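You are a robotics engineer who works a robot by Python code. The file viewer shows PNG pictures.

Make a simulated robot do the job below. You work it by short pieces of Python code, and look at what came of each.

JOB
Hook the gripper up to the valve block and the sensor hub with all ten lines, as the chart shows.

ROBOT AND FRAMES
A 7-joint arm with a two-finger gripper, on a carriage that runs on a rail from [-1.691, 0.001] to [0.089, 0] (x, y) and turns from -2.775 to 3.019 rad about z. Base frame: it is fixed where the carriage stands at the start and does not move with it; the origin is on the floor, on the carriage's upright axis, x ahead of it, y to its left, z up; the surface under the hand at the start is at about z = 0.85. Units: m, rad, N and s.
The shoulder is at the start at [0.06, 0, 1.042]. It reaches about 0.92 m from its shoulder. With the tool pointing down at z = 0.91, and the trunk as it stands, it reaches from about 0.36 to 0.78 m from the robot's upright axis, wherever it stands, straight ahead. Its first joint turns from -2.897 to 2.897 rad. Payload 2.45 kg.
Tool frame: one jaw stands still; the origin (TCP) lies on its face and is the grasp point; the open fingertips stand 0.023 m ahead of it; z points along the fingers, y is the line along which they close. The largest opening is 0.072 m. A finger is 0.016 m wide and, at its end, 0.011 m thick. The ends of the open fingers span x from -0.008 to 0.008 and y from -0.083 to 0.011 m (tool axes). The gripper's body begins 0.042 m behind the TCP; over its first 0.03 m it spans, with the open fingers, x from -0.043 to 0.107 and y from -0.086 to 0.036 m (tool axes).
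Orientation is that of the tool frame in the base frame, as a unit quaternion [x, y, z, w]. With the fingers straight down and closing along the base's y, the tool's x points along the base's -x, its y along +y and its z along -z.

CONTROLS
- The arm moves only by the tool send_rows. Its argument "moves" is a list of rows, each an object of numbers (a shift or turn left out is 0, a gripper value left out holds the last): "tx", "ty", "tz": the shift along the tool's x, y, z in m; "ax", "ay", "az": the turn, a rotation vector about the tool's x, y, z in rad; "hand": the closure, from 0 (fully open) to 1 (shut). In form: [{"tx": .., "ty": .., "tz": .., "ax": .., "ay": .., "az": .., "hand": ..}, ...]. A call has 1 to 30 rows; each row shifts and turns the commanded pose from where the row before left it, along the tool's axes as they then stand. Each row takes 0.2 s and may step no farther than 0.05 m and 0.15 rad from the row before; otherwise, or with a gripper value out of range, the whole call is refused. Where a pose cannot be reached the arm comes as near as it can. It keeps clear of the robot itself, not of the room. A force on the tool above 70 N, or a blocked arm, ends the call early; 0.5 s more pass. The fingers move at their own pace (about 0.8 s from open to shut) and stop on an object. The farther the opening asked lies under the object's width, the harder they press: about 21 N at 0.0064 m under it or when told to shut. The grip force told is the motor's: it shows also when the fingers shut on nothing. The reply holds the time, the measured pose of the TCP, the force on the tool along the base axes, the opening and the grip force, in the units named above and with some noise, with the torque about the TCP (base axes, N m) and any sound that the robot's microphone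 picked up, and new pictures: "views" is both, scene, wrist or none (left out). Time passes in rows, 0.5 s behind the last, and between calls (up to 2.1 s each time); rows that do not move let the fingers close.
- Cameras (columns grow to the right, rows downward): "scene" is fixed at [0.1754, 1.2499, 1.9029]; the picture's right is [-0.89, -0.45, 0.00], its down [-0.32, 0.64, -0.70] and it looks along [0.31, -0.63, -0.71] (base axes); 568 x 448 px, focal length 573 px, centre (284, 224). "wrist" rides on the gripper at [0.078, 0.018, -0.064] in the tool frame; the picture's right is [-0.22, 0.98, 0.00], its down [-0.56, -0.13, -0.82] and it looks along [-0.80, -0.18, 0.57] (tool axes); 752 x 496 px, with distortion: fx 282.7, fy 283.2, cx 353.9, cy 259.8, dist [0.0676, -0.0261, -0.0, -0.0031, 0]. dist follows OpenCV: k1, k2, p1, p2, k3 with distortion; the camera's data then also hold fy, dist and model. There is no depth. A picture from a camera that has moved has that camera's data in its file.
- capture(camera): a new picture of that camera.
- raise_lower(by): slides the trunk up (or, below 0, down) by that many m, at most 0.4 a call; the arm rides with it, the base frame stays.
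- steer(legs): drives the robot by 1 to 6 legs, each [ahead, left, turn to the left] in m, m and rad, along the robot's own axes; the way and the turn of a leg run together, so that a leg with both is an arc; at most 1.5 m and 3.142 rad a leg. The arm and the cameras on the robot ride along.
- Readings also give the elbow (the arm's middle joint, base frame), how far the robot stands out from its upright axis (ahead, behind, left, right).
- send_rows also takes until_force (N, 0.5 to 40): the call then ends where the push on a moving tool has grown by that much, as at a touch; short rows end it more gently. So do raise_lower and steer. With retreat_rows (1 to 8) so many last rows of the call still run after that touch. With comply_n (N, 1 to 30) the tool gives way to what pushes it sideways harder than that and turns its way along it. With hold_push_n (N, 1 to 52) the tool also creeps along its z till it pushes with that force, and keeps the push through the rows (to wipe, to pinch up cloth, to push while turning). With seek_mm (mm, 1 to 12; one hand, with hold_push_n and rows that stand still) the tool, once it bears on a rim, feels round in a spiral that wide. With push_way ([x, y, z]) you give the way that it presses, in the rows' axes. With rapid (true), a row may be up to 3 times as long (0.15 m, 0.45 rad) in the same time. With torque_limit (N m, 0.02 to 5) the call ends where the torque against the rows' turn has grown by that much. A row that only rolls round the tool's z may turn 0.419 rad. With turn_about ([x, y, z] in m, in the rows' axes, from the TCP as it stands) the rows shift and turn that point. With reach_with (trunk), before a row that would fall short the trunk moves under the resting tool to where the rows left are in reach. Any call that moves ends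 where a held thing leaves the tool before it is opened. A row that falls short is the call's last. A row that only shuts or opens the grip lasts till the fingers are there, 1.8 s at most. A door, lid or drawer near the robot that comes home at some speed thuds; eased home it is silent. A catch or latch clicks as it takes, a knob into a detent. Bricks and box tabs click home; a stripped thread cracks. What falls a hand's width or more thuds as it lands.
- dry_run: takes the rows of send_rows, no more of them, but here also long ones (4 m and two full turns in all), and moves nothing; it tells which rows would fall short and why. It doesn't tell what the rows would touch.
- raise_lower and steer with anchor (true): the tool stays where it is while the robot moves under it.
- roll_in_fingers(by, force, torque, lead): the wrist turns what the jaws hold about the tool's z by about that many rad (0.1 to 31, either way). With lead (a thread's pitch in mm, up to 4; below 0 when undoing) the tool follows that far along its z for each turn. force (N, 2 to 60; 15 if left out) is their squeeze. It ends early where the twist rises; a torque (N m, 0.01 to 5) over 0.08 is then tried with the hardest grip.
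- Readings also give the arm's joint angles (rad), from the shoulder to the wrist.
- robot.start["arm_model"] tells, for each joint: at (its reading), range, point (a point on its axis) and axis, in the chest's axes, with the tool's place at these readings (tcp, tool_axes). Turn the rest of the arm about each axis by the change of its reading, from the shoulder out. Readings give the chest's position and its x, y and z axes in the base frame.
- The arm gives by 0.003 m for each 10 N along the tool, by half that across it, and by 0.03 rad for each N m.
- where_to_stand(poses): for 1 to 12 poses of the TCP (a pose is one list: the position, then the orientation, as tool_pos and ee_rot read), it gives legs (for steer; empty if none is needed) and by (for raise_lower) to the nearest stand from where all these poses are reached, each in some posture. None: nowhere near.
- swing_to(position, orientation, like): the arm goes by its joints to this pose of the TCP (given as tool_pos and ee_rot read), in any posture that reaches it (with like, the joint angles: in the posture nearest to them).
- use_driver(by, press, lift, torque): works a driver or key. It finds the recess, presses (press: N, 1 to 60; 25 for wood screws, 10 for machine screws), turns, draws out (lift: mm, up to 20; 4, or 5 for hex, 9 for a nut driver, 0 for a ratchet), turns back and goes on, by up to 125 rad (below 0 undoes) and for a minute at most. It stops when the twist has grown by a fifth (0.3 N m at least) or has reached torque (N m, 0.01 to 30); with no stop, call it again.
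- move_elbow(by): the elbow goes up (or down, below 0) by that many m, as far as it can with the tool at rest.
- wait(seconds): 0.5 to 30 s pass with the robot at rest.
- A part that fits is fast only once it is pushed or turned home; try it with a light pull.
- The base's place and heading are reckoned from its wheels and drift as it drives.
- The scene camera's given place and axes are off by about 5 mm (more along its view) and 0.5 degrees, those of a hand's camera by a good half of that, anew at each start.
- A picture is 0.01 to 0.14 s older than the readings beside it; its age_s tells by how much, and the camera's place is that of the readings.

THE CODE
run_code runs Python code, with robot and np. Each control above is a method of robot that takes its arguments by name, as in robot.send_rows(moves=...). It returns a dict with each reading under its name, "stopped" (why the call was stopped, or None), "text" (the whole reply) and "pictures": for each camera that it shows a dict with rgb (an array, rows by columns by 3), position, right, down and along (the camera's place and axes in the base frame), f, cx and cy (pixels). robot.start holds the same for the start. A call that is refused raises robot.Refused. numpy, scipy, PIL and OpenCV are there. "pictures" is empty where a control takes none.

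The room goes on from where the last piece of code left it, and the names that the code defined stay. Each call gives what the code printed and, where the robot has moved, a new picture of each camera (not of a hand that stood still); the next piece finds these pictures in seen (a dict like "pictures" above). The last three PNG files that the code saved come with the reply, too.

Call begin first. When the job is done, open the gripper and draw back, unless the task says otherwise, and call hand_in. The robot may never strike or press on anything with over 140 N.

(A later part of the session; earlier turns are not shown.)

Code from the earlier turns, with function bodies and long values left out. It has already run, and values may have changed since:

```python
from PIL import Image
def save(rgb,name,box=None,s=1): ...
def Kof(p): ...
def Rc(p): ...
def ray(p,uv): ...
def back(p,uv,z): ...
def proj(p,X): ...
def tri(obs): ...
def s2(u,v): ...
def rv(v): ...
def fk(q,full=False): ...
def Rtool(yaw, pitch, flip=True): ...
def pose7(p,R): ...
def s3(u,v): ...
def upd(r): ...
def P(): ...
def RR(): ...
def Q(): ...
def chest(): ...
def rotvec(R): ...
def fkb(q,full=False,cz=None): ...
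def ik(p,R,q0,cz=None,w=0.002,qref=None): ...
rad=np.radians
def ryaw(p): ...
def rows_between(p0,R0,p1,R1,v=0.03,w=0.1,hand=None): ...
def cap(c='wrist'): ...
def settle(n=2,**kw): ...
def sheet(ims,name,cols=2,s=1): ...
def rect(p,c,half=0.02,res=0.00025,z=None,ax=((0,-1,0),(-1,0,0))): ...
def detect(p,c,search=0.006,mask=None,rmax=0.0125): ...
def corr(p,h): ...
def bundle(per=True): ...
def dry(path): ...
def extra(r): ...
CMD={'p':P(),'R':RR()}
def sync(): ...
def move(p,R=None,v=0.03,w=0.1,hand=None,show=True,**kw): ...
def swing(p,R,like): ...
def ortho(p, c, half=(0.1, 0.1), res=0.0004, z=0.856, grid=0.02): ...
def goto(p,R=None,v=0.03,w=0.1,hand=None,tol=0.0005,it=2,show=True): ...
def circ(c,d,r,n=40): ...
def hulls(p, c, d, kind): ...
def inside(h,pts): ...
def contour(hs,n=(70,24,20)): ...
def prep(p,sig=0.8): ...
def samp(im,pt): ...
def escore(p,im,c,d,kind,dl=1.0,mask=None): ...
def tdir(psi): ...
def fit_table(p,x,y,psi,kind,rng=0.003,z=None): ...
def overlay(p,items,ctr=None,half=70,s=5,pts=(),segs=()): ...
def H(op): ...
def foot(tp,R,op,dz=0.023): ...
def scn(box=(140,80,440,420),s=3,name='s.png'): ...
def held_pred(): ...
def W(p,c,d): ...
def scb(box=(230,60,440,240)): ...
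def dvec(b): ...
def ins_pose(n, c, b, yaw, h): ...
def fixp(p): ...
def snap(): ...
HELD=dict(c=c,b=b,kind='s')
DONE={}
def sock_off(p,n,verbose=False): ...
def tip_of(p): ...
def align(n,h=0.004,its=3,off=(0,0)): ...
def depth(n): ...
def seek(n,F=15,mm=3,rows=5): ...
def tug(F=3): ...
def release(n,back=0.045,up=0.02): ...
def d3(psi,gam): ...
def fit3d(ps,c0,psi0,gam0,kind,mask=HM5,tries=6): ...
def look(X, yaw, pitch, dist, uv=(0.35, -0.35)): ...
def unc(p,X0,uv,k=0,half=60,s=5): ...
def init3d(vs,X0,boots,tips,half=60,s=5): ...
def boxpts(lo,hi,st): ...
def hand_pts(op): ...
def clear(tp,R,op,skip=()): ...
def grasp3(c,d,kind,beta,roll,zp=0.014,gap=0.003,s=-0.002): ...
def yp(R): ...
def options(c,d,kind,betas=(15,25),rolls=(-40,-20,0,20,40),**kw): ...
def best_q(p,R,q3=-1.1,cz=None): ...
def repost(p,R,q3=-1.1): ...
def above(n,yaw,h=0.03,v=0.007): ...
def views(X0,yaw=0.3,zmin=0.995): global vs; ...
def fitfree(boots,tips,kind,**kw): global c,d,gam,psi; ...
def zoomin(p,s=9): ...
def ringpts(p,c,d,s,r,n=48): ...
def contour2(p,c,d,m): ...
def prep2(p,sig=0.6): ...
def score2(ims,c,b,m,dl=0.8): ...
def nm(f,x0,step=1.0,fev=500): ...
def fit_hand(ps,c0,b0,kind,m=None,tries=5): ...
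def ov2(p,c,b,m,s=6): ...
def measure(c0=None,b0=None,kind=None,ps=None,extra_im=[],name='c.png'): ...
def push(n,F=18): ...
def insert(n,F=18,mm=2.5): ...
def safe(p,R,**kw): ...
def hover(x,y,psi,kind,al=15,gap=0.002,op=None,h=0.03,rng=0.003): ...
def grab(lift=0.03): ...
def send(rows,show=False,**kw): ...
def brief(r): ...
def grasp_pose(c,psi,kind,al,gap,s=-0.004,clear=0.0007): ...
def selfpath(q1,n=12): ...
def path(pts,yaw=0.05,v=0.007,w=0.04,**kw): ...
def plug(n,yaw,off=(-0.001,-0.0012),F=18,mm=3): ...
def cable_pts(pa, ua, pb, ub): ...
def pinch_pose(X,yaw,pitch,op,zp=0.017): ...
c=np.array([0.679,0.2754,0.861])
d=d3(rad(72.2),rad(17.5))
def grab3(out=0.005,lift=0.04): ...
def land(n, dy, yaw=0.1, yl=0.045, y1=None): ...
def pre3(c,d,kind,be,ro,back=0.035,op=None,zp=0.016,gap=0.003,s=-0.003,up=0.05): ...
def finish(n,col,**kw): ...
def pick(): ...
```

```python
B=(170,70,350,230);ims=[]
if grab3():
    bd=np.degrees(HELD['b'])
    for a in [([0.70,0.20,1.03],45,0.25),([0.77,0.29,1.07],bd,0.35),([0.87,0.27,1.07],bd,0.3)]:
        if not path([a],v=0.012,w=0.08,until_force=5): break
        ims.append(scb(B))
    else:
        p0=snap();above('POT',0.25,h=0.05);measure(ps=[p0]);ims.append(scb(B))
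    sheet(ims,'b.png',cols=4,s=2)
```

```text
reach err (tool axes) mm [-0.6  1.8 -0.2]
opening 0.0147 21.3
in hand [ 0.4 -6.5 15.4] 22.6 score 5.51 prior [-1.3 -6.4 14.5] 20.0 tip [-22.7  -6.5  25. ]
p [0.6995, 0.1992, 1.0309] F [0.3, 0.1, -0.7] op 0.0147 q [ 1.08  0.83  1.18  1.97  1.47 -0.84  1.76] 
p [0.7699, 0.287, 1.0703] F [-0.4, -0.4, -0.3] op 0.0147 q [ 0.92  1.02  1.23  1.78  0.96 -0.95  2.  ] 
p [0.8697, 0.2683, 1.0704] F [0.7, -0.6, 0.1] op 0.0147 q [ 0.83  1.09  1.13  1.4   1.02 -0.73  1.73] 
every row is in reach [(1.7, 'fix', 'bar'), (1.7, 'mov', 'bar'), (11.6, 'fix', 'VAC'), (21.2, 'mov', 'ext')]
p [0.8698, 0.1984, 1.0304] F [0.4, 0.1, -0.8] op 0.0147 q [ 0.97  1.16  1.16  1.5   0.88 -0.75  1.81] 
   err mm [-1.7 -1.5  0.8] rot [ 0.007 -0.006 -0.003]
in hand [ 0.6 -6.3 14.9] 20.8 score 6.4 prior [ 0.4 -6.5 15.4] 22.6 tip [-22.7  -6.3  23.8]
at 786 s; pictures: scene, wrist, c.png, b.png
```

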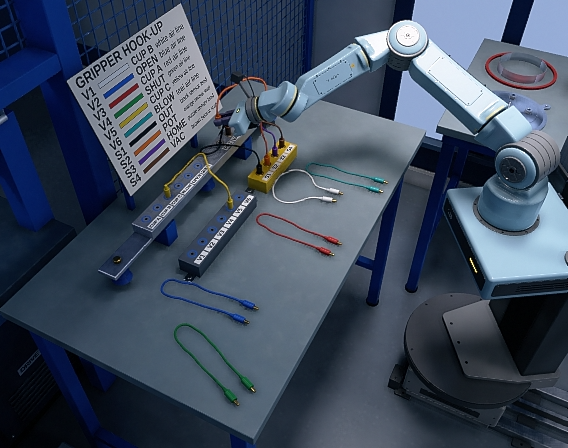

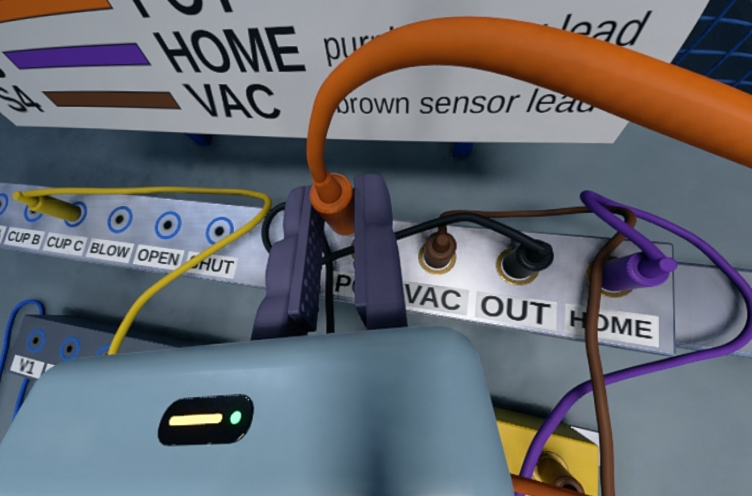

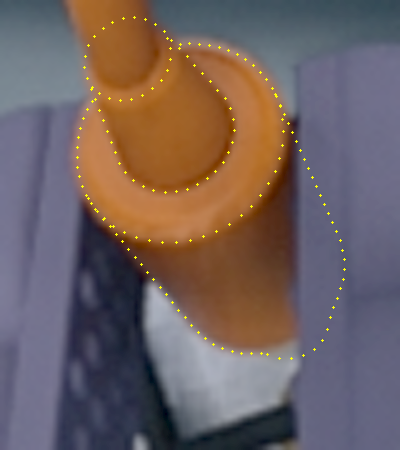

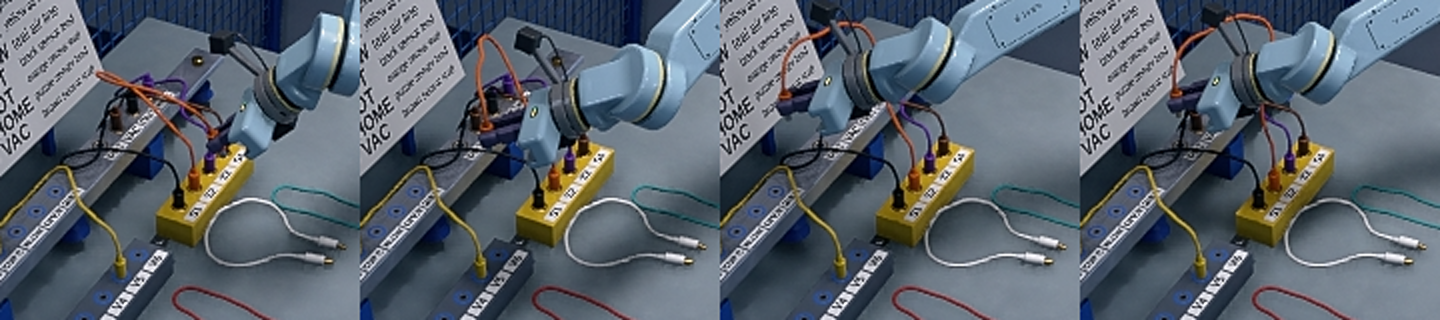

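```python
HELD['b']=rad(21.3)
tp,R=ins_pose('POT',HELD['c'],HELD['b'],0.2,0.007)
move(tp+[-0.028,-0.004,0.035],R,v=0.008,until_force=5,show=False)
move(tp+[-0.028,-0.004,0.0],R,v=0.005,until_force=5)
move(tp+[0.004,0,0],R,v=0.004,until_force=5);move(tp,R,v=0.004,until_force=5)
save(snap()['rgb'],'b.png',(180,100,500,340),2)
```

```text
p [0.8416, 0.1937, 0.986] F [0.5, -0.4, 0.4] op 0.0147 q [ 1.    1.23  1.18  1.65  0.74 -0.96  2.03] 
   err mm [-1.6 -3.1  0.1] rot [ 0.    -0.001 -0.001]
p [0.8748, 0.1984, 0.9859] F [-0.8, 0.3, -0.9] op 0.0147 q [ 0.95  1.25  1.15  1.51  0.76 -0.86  1.95] 
   err mm [-0.4 -2.4  0. ] rot [ 0.    -0.003 -0.001]
p [0.8699, 0.1977, 0.9872] F [-0.8, 0.2, -0.4] op 0.0147 q [ 0.96  1.24  1.15  1.52  0.76 -0.87  1.96] 
   err mm [-1.3 -3.1  1.3] rot [ 0.    -0.001 -0.001]
at 792 s; pictures: scene, wrist, b.png
```

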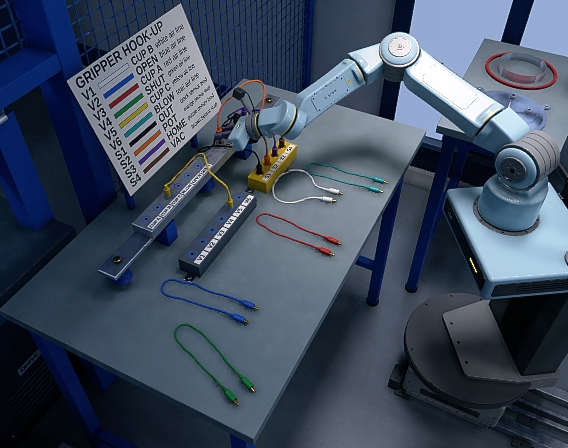

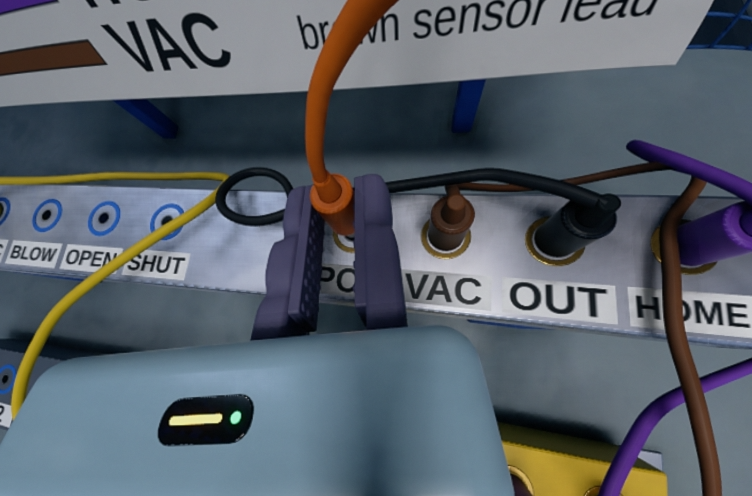

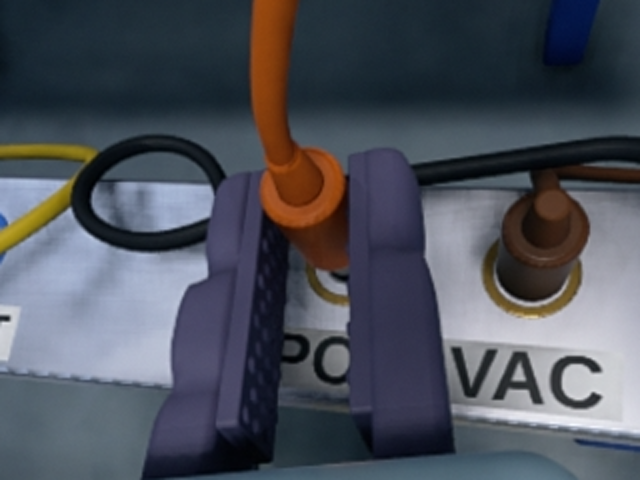

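```python
align('POT',h=0.006,its=2,off=(rv([0,0,0.2])@[-0.001,-0.0012,0])[:2]);ok=insert('POT')
```

```text
align POT e mm [ 0.4  0.4 -1.5] tilt [ 0.1 -0.1  0. ] rings 0 [0. 0. 0.]
align POT e mm [0.9 0.7 0.3] tilt [ 0.1 -0.1  0. ] rings 0 [0. 0. 0.]
   >> stopped in row 6: force guard
   tip rel mm [-0.  -1.2  2. ] F [-2.0, -1.4, 0.6] op 0.0147
   >> stopped in row 9: force guard
   tip rel mm [-0.4 -0.9 -4.4] F [-2.7, -0.8, 0.9] op 0.0147
   >> heard: snap
   >> stopped in row 11: force guard
   tip rel mm [ 0.  -0.6 -7.6] F [-1.7, -0.9, 1.5] op 0.0147
SNAP depth 7.6
at 800 s; pictures: scene, wrist, a.png
```

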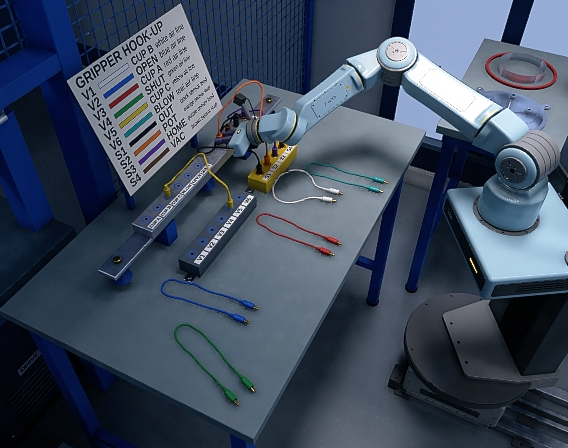

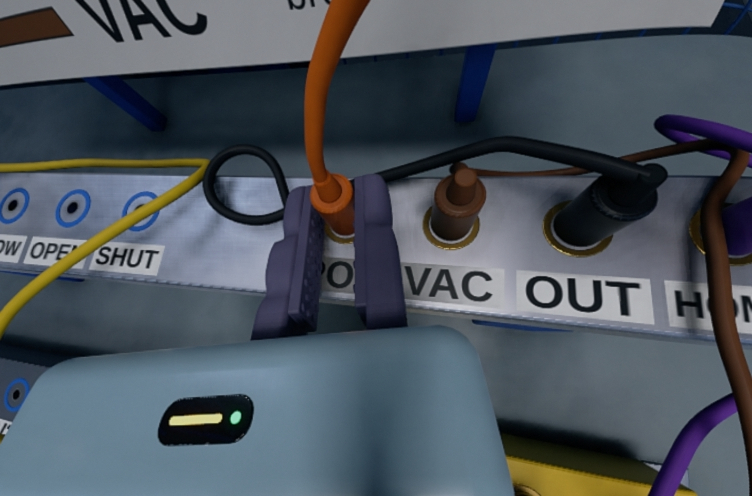

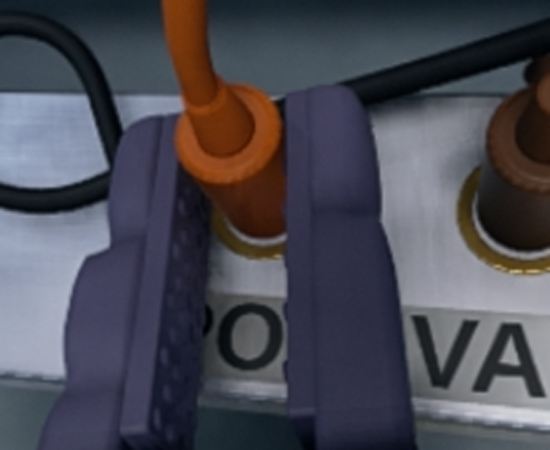

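```python
B=(170,60,350,220);ims=[scb(B)]
tug();release('POT',back=0.035,up=0.012);DONE['POT']='orange';ims.append(scb(B))
move(CMD['p']+[-0.02,0.07,0.04],v=0.008,until_force=4);ims.append(scb(B))
sheet(ims,'b.png',cols=3,s=2.7)
```

```text
>> stopped in row 5: force guard
   tug: rose mm 0.2 F [-0.4, -0.1, -0.8] held
p [0.8389, 0.1891, 0.9965] F [-0.7, 0.2, 0.4] op 0.0216 q [ 1.02  1.2   1.17  1.66  0.75 -0.95  2.04] 
   err mm [ 0.5 -0.9  1.2] rot [0. 0. 0.]
p [0.8204, 0.2597, 1.0353] F [0.2, -0.6, -0.6] op 0.0216 q [ 0.89  1.13  1.19  1.65  0.91 -1.05  2.05] 
   err mm [ 2.  -0.3 -0. ] rot [0. 0. 0.]
at 809 s; pictures: scene, wrist, b.png
```

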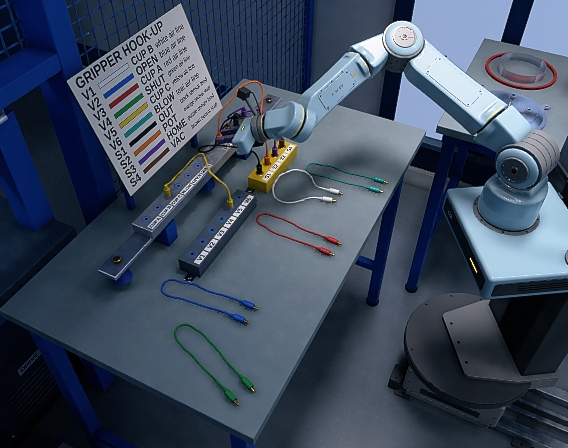

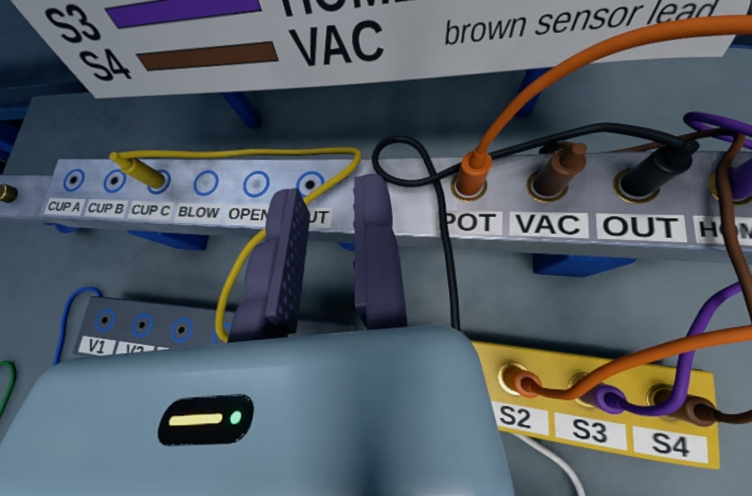

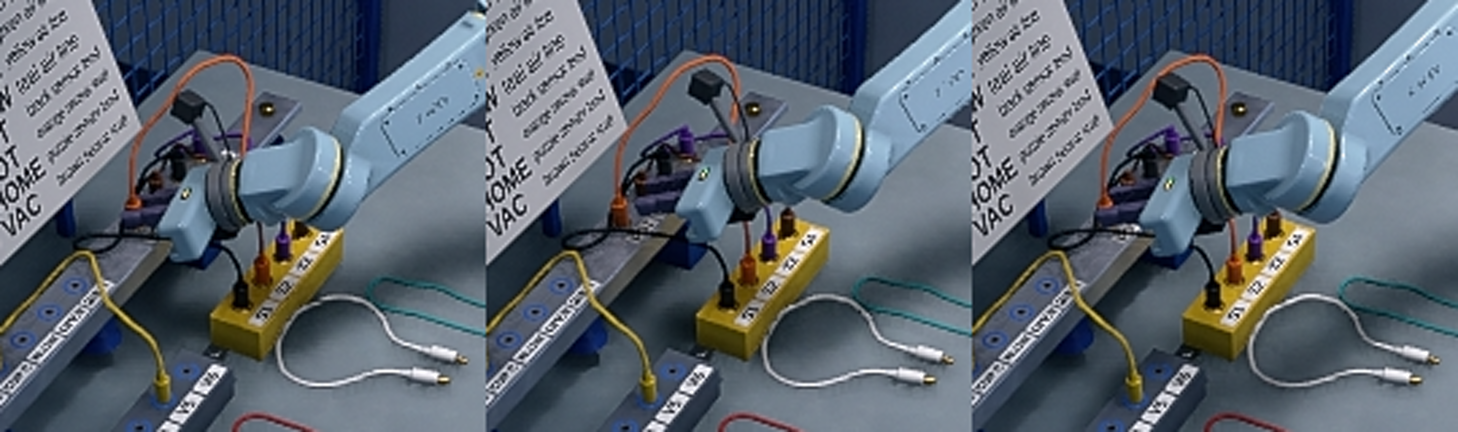

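```python
move([0.70,0.28,1.08],Rtool(0.25,rad(30)),hand=H(0.05),show=False)
safe([0.61,0.20,1.02],Rtool(0.15,rad(55)),show=False)
safe([0.60,0.16,0.97],Rtool(0.1,rad(52)));pa=snap()
save(ortho(pa,(0.63,0.14),(0.10,0.11),0.0003),'b.png')
safe([0.52,0.03,0.97],Rtool(0.0,rad(62)));pb=snap()
f=fit_table(pb,0.472,0.051,0,'a',rng=0.004);print(f)
```

```text
p [0.601, 0.1593, 0.9706] F [0.5, 0.2, 0.5] op 0.0495 q [ 1.16  0.83  1.22  2.29  1.44 -1.05  2.15] 
   err mm [ 1.  -0.7  0.6] rot [ 0.004 -0.002 -0.   ]
p [0.5227, 0.0293, 0.9696] F [-0.1, 0.0, 0.0] op 0.0495 q [ 1.62  0.73  1.34  2.5   1.55 -0.86  1.92] 
   err mm [ 2.7 -0.7 -0.4] rot [ 0.004  0.007 -0.007]
(array([0.4838, 0.0556, 0.8565]), np.float64(-0.19238387992739908), np.float64(3.0286052227020264))
at 814 s; pictures: scene, wrist, b.png
```

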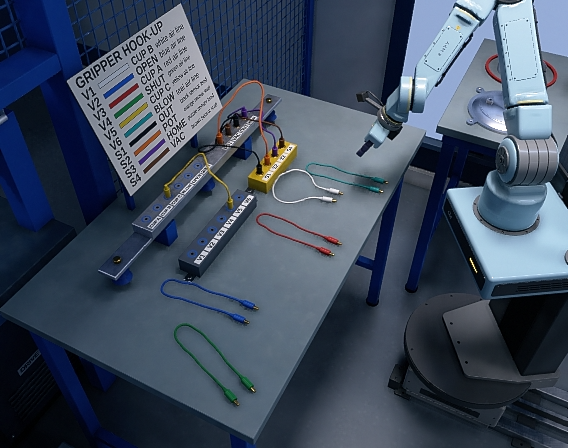

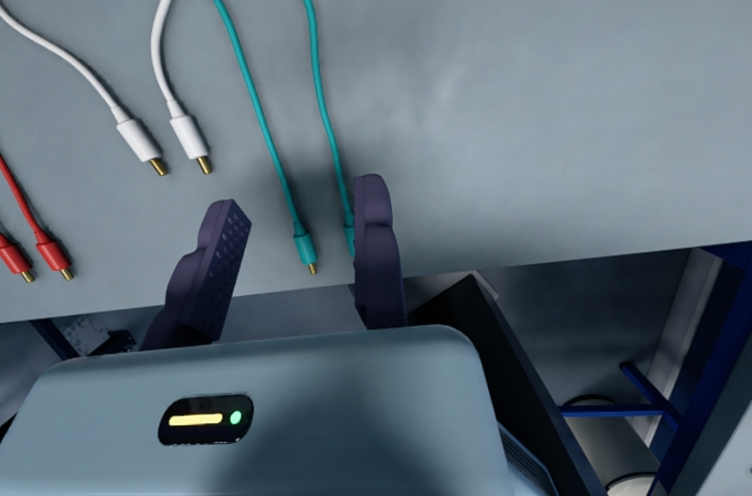

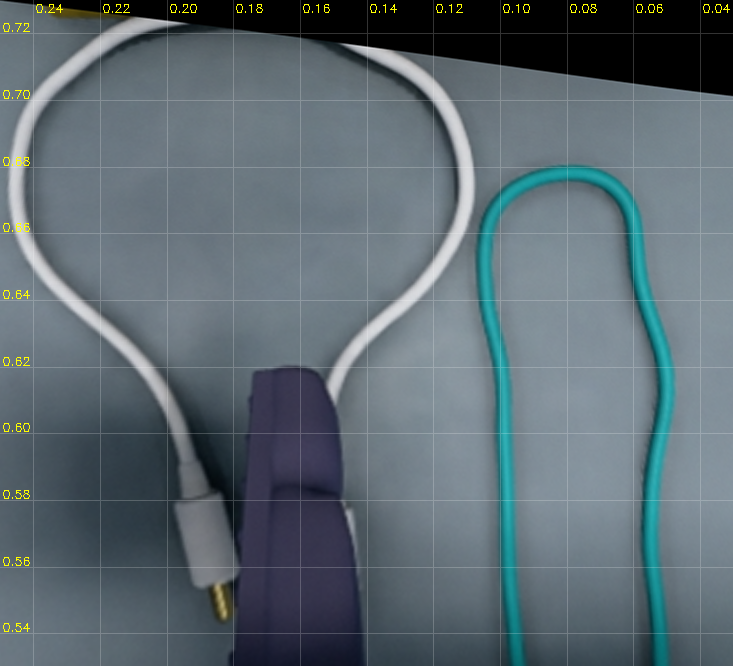

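```python
hover(0.4725,0.0495,rad(3),'a',al=16,rng=0.004)
```

```text
fit [0.4734 0.0505 0.8565] 2.8 score 5.46 shift [0.9 1. ] q [ 1.408  0.929  1.141  2.224  2.55  -1.23   1.251]
at 818 s; pictures: scene, wrist, a.png
```

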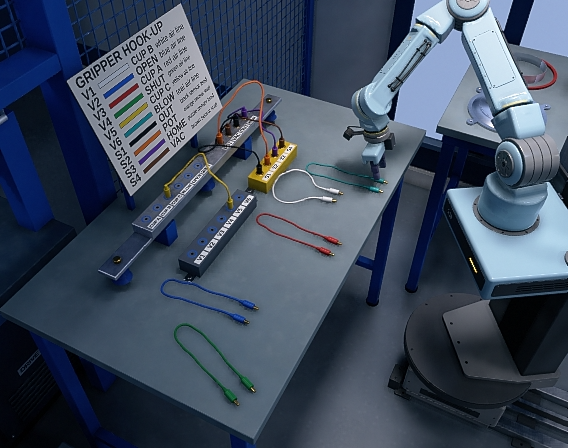

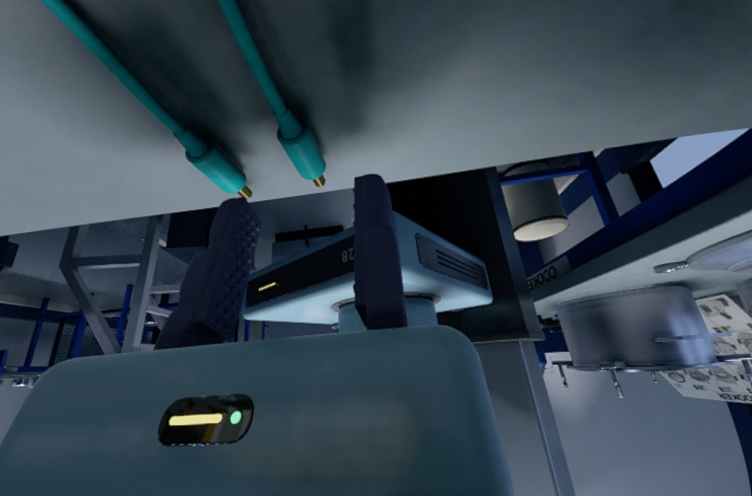

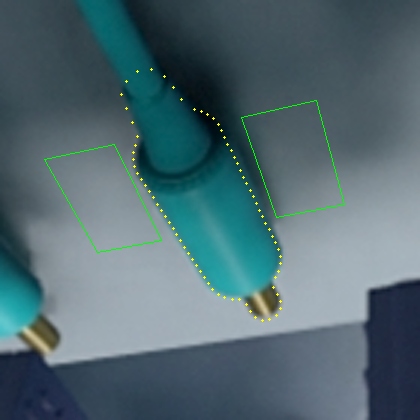

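```python
if pick():
    path([([0.50,0.03,1.0],98),([0.52,0.01,1.13],90),([0.54,0.02,1.27],80)],yaw=0.0,v=0.012,w=0.06) and path([([0.56,0.34,1.27],68)],yaw=0.1,v=0.012)
    upd(robot.wait(seconds=2))
```

```text
>> stopped in row 8: force guard
touch dz mm -0.8 xy err [ 1.1 -0.2]
opening 0.0128 20.4
in hand [-0.1 -5.3 15.6] 16.2 score 4.62 prior [-3.2 -5.3 18.5] 15.8 tip [-24.1  -5.3  22.6]
DRY: would fall short: row 1, 2 (row 1: joint 5 at its end (1 is at the shoulder); short by 0.071 m and 0.07 rad; another posture of the arm reaches the last pose; with reach_with the robot looks for a place from which the rows are in reach)
PATH HALTED at [0.54, 0.02, 1.27]
p [0.5192, 0.0097, 1.1293] F [-0.2, 0.7, -0.1] op 0.0128 q [ 1.71  0.92  1.86  1.99  2.86 -1.85  1.53]
at 832 s; pictures: scene, wrist, c.png
```

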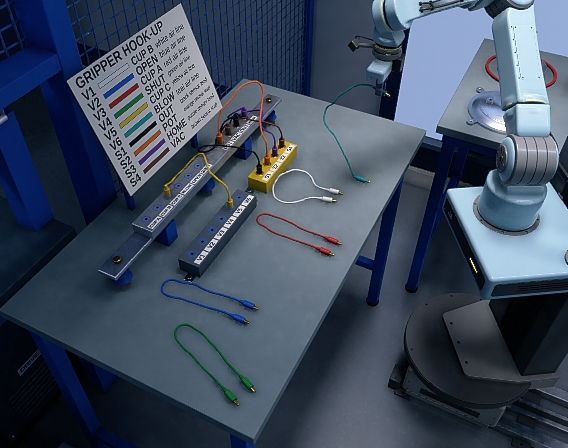

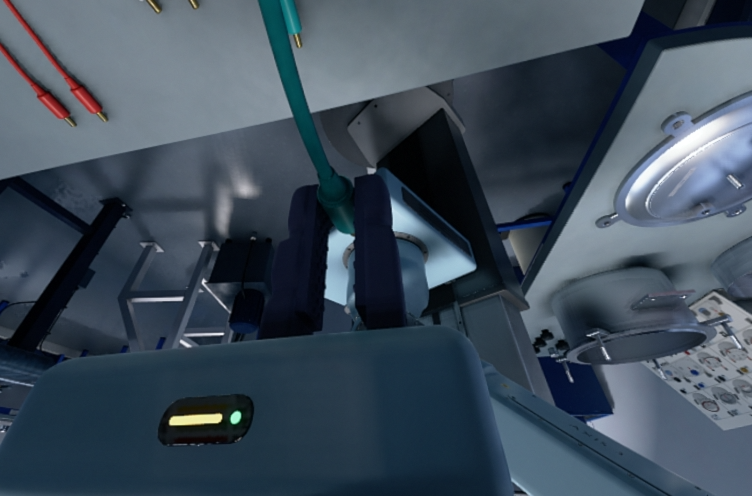

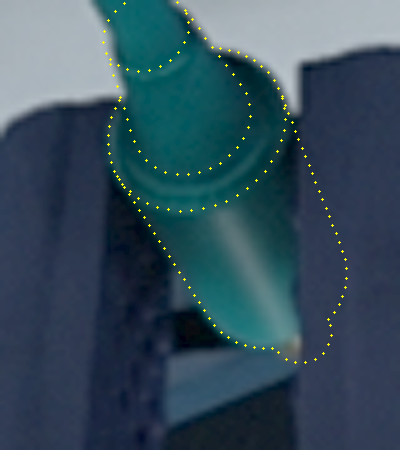

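```python
path([([0.53,0.01,1.16],68),([0.54,0.02,1.26],58),([0.56,0.34,1.26],60,0.1)],yaw=0.0,v=0.012,w=0.06)
upd(robot.wait(seconds=2));
```

```text
p [0.5594, 0.3389, 1.2589] F [0.4, -0.3, -0.5] op 0.0128 q [ 0.8   0.6   1.55  1.54  2.56 -1.7   1.77]
at 845 s; pictures: scene, wrist
```

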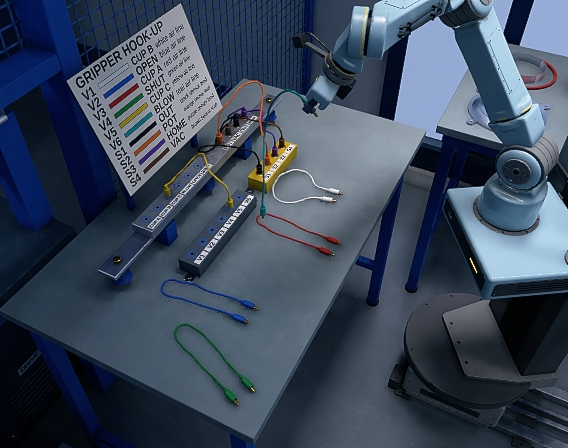

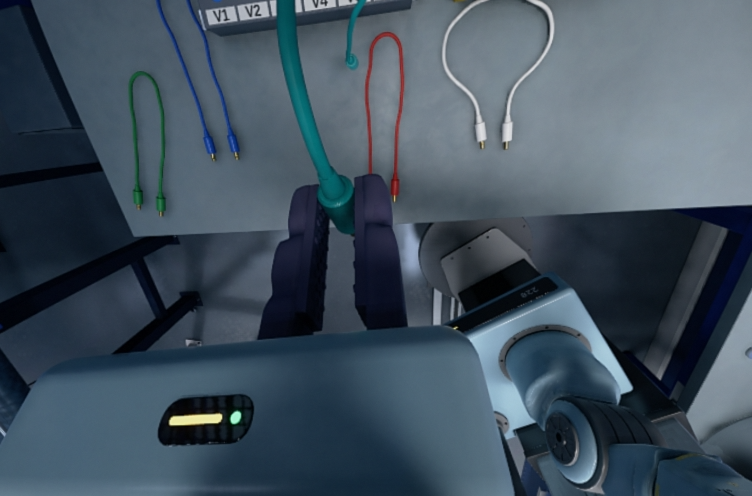

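```python
p=snap();s=cap('scene');X,e=tri([(p,(351,60)),(s,(263,211))]);print(X,e,X-P())
B=(150,110,330,290);ims=[]
if land('V6',X[1]-P()[1],yaw=0.15,yl=0.088):
    ims.append(scb(B));p0=snap();move(CMD['p']+[0,0,-0.02],v=0.007,show=False);measure(ps=[p0])
    above('V6',0.2);ims.append(scb(B));sheet(ims,'b.png',cols=2,s=2.8)
```

```text
[0.6726 0.3715 0.9187] [array([-0.6, -1.7]), array([0.7, 0.2])] [ 0.1118  0.0319 -0.3413]
p [0.745, 0.3462, 1.0357] F [0.0, 0.4, 0.3] op 0.0128 q [ 0.69  1.09  1.14  1.78  1.   -1.44  2.4 ] 
in hand [ 0.2 -4.9 15.4] 16.6 score 5.31 prior [-0.1 -5.3 15.6] 16.2 tip [-23.8  -4.9  22.6]
every row is in reach [(2.4, 'fix', 'valve'), (2.4, 'mov', 'valve'), (7.5, 'mov', 'V5'), (21.6, 'slab', 'valve')]
p [0.748, 0.3124, 0.9484] F [0.0, -0.1, -0.4] op 0.0128 q [ 0.76  1.24  1.08  1.84  0.76 -1.43  2.47] 
   err mm [-2.3  0.5  0.1] rot [0.002 0.001 0.002]
at 864 s; pictures: scene, wrist, c.png, b.png
```

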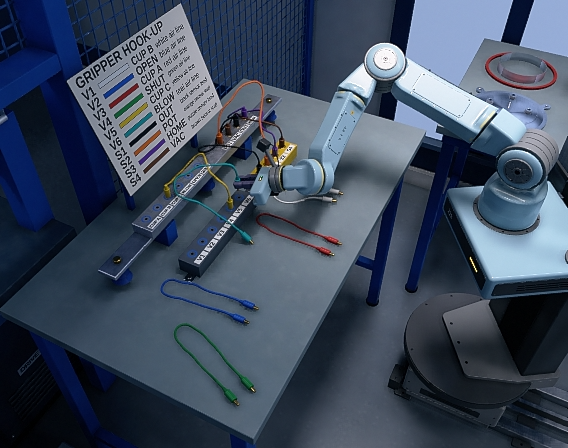

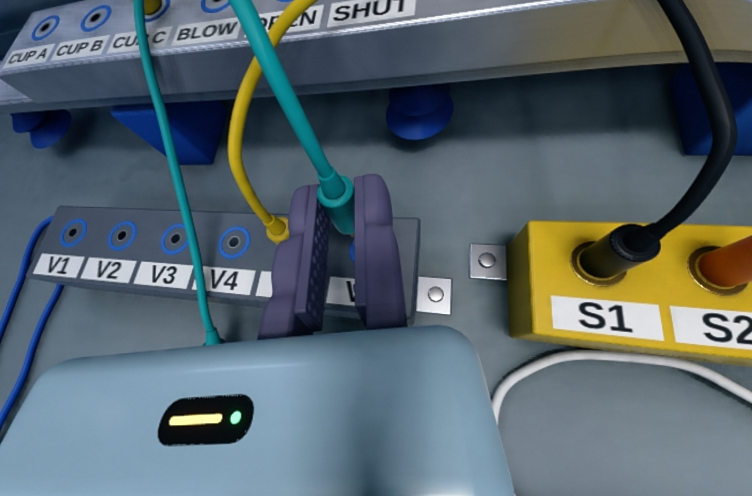

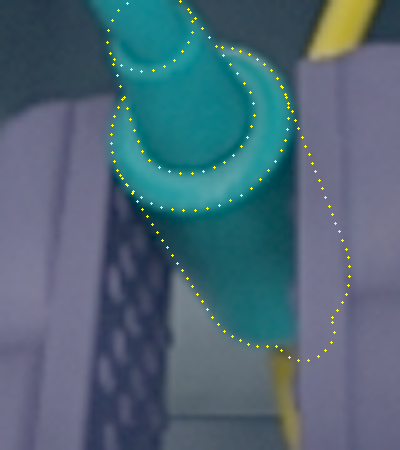

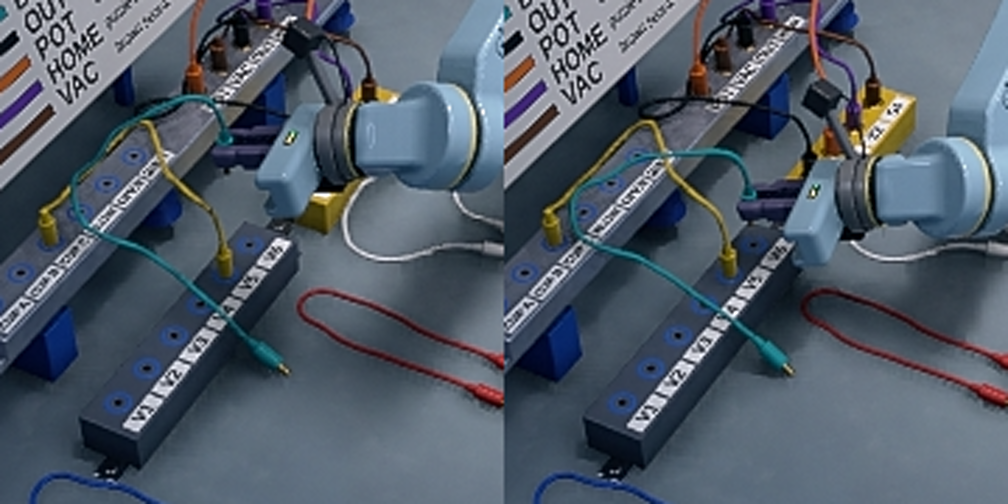

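```python
ok=plug('V6',0.2)
if ok:
    Image.open('a.png').resize((330,270)).save('b.png')
    finish('V6','teal',up=0.035)
    move(CMD['p']+[-0.03,0,0.05],show=False)
    views([0.69,0.425,0.866],yaw=0.35,zmin=1.0)
```

```text
align V6 e mm [ 0.1 -2.4 -2. ] tilt [-0.1  0.   0. ] rings 2 [-0.6 -0.6  0. ]
align V6 e mm [ 0.4  0.6 -0.3] tilt [-0.2  0.1  0. ] rings 2 [0.2 0.3 0. ]
   >> stopped in row 5: force guard
   tip rel mm [-3.  -1.3  4.2] F [-1.6, -1.3, -0.1] op 0.0128
   >> stopped in row 8: force guard
   tip rel mm [-2.  -2.1 -2.7] F [-2.1, -1.1, 0.5] op 0.0128
   >> heard: snap
   >> stopped in row 11: force guard
   tip rel mm [-0.6 -2.3 -7.3] F [-1.7, -1.2, 1.5] op 0.0128
SNAP depth 7.3
   >> stopped in row 5: force guard
   tug: rose mm 0.4 F [-2.3, -1.6, -1.3] held
p [0.7078, 0.2992, 0.9611] F [-0.9, -0.2, -0.1] op 0.0195 q [ 0.8   1.18  1.09  2.    0.83 -1.54  2.55] 
   err mm [-0.4 -0.7  1.2] rot [0. 0. 0.]
[ 0.813  1.063  1.333  1.944  1.529 -1.257  1.943]
at 886 s; pictures: scene, wrist, b.png, a.png
```

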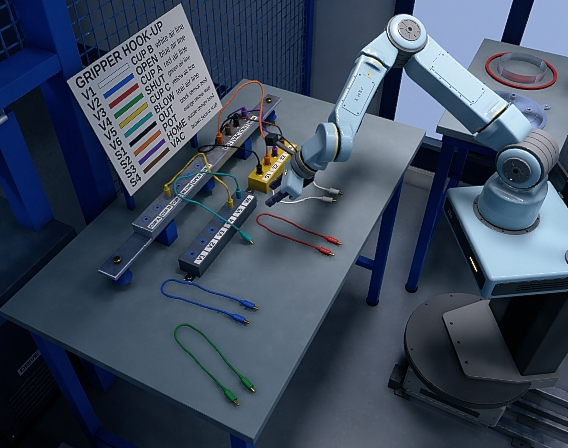

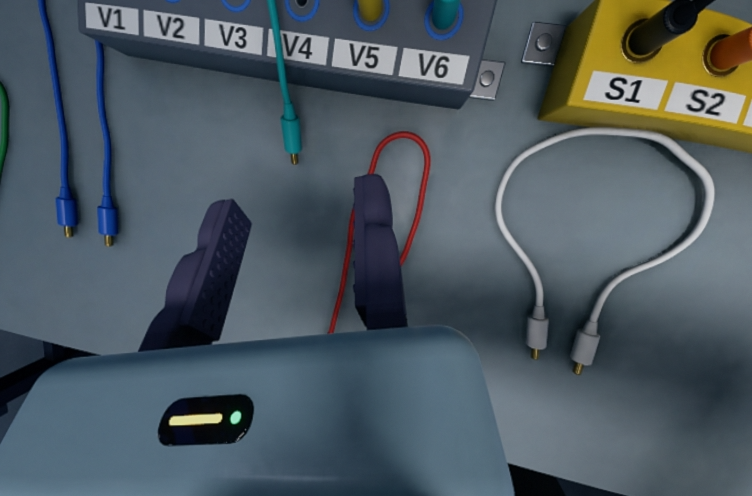

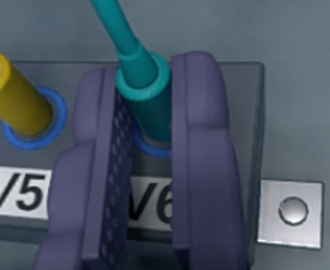

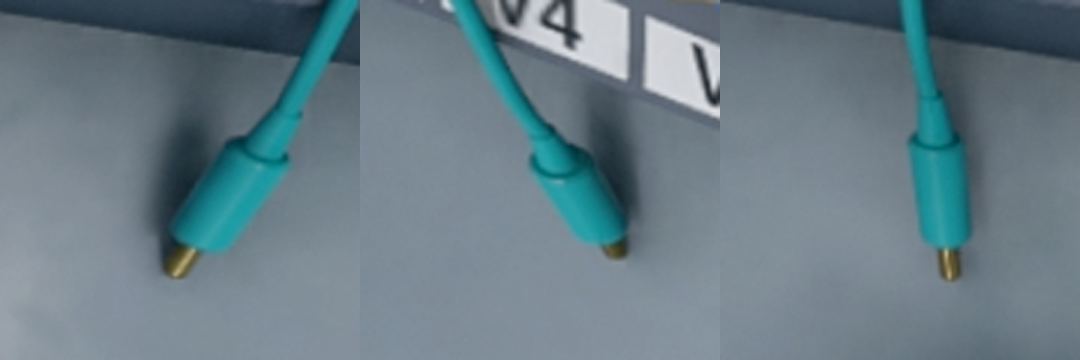

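```python
fitfree([(288,115),(541,133),(931,97)],[(175,270),(617,252),(950,277)],'a',betas=(20,),rolls=(0,),zp=0.0165)
p=pre3(c,d,'a',20,0,zp=0.0165)
B=(120,110,300,280);ims=[]
if p is not None and grab3():
    bd=np.degrees(HELD['b'])
    for a in [([0.70,0.46,1.0],48,0.4),([0.76,0.53,1.04],bd,0.6),([0.85,0.50,1.06],bd,0.55)]:
        if not path([a],v=0.012,w=0.08,until_force=5): break
        ims.append(scb(B))
    else:
        p0=snap();above('BLOW',0.42,h=0.05);measure(ps=[p0]);ims.append(scb(B))
    sheet(ims,'b.png',cols=4,s=2)
```

```text
init [0.7077 0.4139 0.8793] [0.67   0.4152 0.8511] len 0.047 [array([ 0.3, -2. ]), array([0.9, 1.2]), array([-0.4,  0.9])] [array([-0.2, -0.7]), array([0.4, 0.8]), array([-0.2, -0.1])]
  fit3d [0.6899 0.4147 0.8662] [-2. 37.] 5.0
  fit3d [0.6899 0.4148 0.8661] [-2.2 37. ] 5.0
  fit3d [0.6898 0.4147 0.8661] [-2.2 37. ] 5.0
20 0 yaw/pitch/roll [-2. 73.  0.] wrist 0.622 ik 0.0 [ 0.5  1.3  1.2  1.3  2.  -1.5  1.9] [(8.3, 'fix', 'table'), (8.3, 'mov', 'table'), (25.0, 'mov', 'valve')]
[-2. 73.  0.] [(8.9, 'fix', 'table'), (8.9, 'mov', 'table'), (24.2, 'mov', 'valve'), (25.3, 'fix', 'valve')]
p [0.6765, 0.4041, 0.9157] F [-0.1, 0.1, 0.2] op 0.0206 q [ 0.48  1.21  1.15  1.37  2.13 -1.44  1.88] 
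   err mm [-0.4 -1.5 -1.5] rot [ 0.003 -0.     0.   ]
reach err (tool axes) mm [-1.3 -1.8  0.2]
opening 0.0128 21.4
in hand [ 0.9 -5.1 13.7] 20.9 score 3.76 prior [-1.3 -5.4 15. ] 20.0 tip [-22.5  -5.1  22.6]
p [0.6986, 0.4614, 0.9977] F [0.1, -0.1, 0.7] op 0.0128 q [ 0.5   1.18  1.27  1.47  1.61 -1.23  1.68] 
p [0.7604, 0.5315, 1.0382] F [0.3, -0.4, 0.1] op 0.0128 q [ 0.44  1.31  1.32  1.29  0.92 -0.9   1.66] 
p [0.848, 0.5, 1.0594] F [-0.1, -0.6, 0.3] op 0.0128 q [ 0.39  1.31  1.25  0.94  1.11 -0.67  1.32] 
every row is in reach [(0.9, 'fix', 'bar'), (0.9, 'mov', 'bar'), (6.7, 'mov', 'CUPC'), (12.5, 'slab', 'bar')]
p [0.8742, 0.3965, 1.0273] F [0.3, 1.1, -1.0] op 0.0128 q [ 0.6   1.33  1.28  1.16  0.93 -0.77  1.56] 
   err mm [ 0.5 -1.2 -1. ] rot [ 0.001 -0.001  0.002]
in hand [ 0.4 -5.2 14.1] 20.3 score 4.79 prior [ 0.9 -5.1 13.7] 20.9 tip [-23.   -5.2  22.8]
at 914 s; pictures: scene, wrist, a.png, c.png, b.png
```

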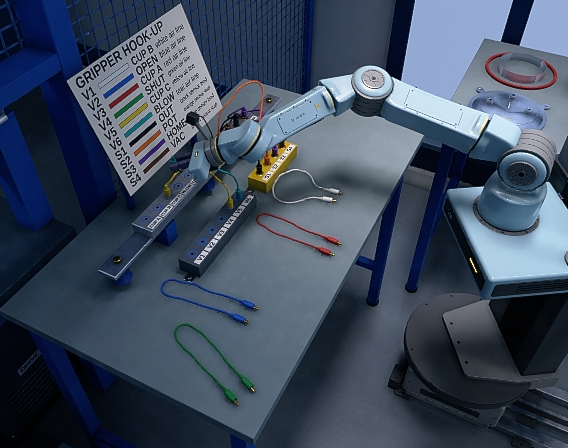

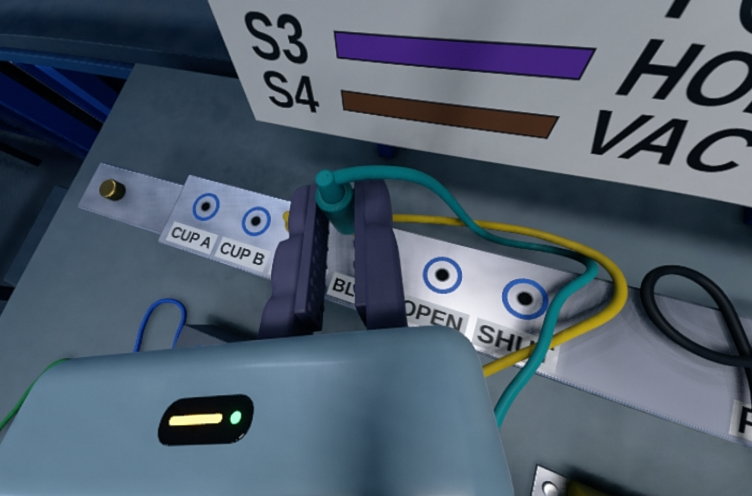

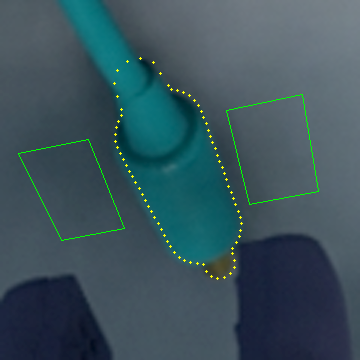

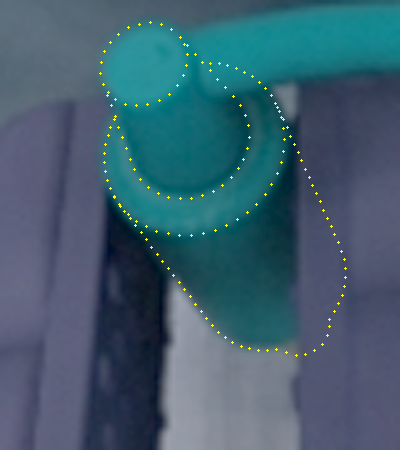

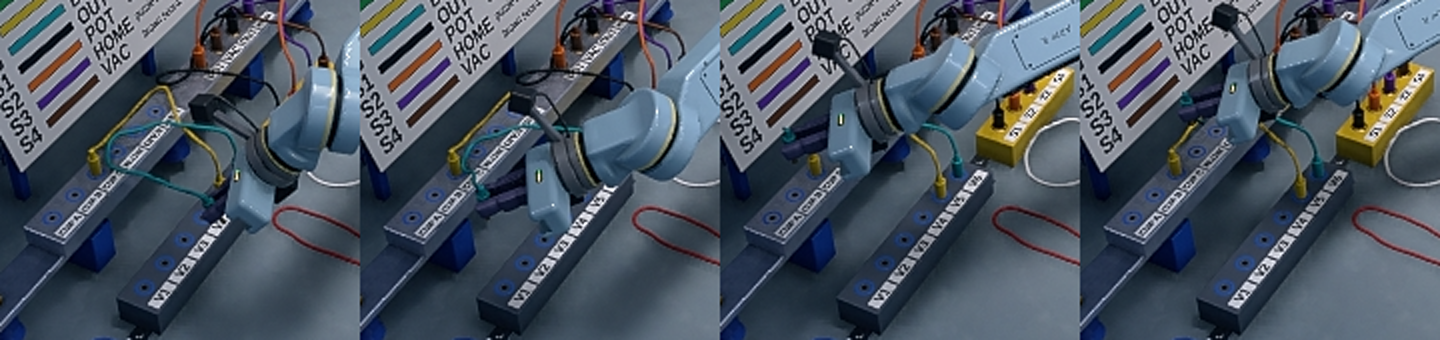

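```python
def low_in(n,yaw,back=0.022,side=0.0,over=0.003):
    tp,R=ins_pose(n,HELD['c'],HELD['b'],yaw,0.008);o=rv([0,0,yaw])@[-back,side,0]
    for a,v in [(tp+o+[0,0,0.035],0.008),(tp+o,0.005),(tp-o/back*over,0.004),(tp,0.004)]:
        r=move(a,R,v=v,until_force=5,show=False)
        if r['stopped']: print('blocked');brief(r);return False
    save(snap()['rgb'],'b.png',(200,110,500,320),1.6);return True
def ins(n,yaw,off=(-0.001,-0.0012)):
    align(n,h=0.007,its=2,off=(rv([0,0,yaw])@[off[0],off[1],0])[:2]);return insert(n)
if low_in('BLOW',0.42): ok=ins('BLOW',0.42)
```

```text
align BLOW e mm [ 1.8 -1.7 -0.9] tilt [-0.2 -0.  -0. ] rings 4 [-0.1 -0.7  0. ]
align BLOW e mm [-0.4  0.2 -0.2] tilt [0.2 0.1 0. ] rings 4 [ 0.4 -0.9  0. ]
   >> stopped in row 7: force guard
   tip rel mm [-1.2 -0.9  0.2] F [-0.4, 0.6, -1.4] op 0.0128
   >> stopped in row 7: force guard
   tip rel mm [-1.3 -1.  -3.3] F [1.6, 0.2, 0.6] op 0.0128
   >> heard: snap
   >> stopped in row 11: force guard
   tip rel mm [-1.4  0.6 -8. ] F [-1.7, 0.0, 1.8] op 0.0128
SNAP depth 8.0
at 928 s; pictures: scene, wrist, b.png, a.png
```

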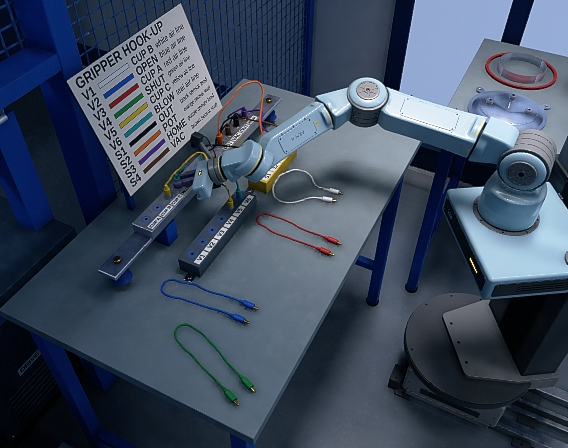

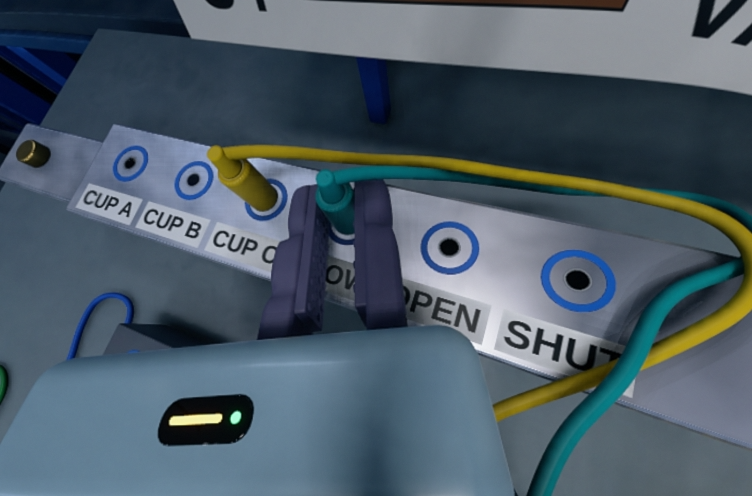

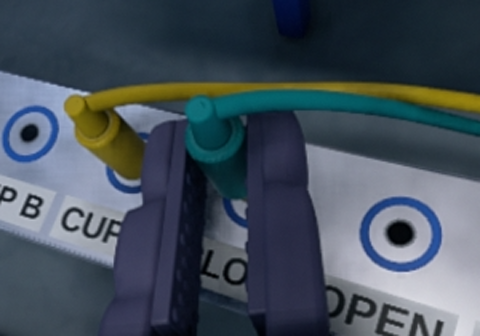

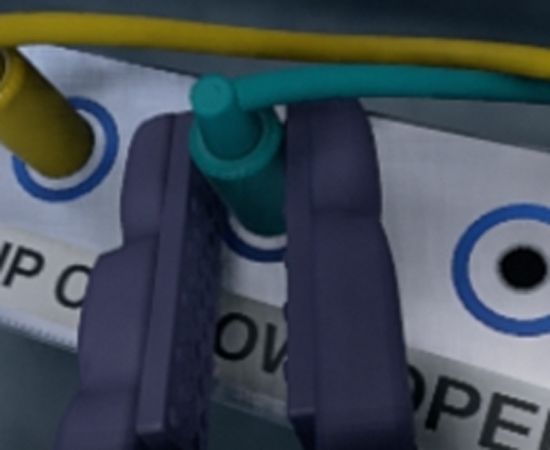

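```python
finish('BLOW','teal')
move([0.74,0.36,1.07],Rtool(0.35,rad(28)),hand=H(0.05),show=False)
safe([0.56,0.29,0.98],Rtool(0.1,rad(58)));pb=snap()
f=fit_table(pb,0.497,0.320,rad(-2),'a',rng=0.004);print(f)
hover(f[0][0],f[0][1],f[1],'a',al=16,rng=0.004)
```

```text
>> stopped in row 5: force guard
   tug: rose mm 0.3 F [-0.1, 0.3, -1.5] held
p [0.8355, 0.3752, 1.0065] F [0.9, -0.1, 0.5] op 0.0199 q [ 0.71  1.32  1.28  1.4   0.81 -0.89  1.77] 
   err mm [-0.5 -0.3  0.7] rot [0. 0. 0.]
p [0.5587, 0.2881, 0.98] F [0.0, 0.1, 0.1] op 0.0498 q [ 0.83  0.9   1.29  2.16  1.79 -1.31  2.26] 
   err mm [-1.3 -1.9  0. ] rot [0.004 0.002 0.003]
(array([0.4967, 0.3187, 0.8565]), np.float64(-0.05910976722826221), np.float64(7.386956691741943))
fit [0.4971 0.3189 0.8565] -3.5 score 7.61 shift [0.4 0.2] q [ 0.798  1.161  1.267  1.89   2.592 -1.395  1.883]
at 941 s; pictures: scene, wrist, a.png
```

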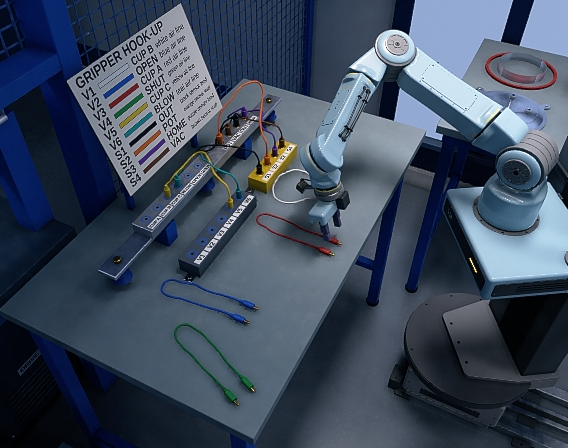

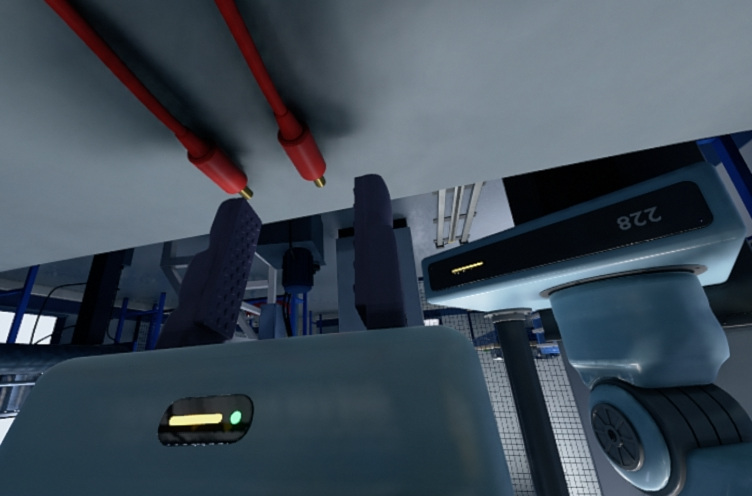

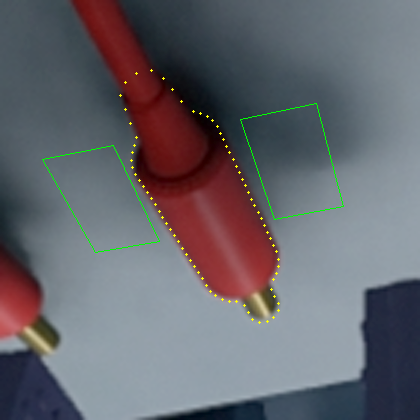

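```python
if pick():
    path([([0.50,0.32,1.0],90),([0.51,0.32,1.13],74),([0.53,0.33,1.26],62),([0.555,0.45,1.26],60)],yaw=0.1,v=0.012,w=0.06)
    upd(robot.wait(seconds=2))
```

```text
>> stopped in row 8: force guard
touch dz mm -0.9 xy err [-0.6  1. ]
opening 0.0126 21.0
in hand [-1.  -5.3 16.1] 16.0 score 5.33 prior [-1.5 -5.2 17.8] 15.6 tip [-25.   -5.3  23. ]
p [0.557, 0.447, 1.2617] F [-0.2, 0.0, 0.3] op 0.0126 q [ 0.35  0.68  1.31  1.22  2.57 -1.85  1.86]
at 960 s; pictures: scene, wrist, c.png
```

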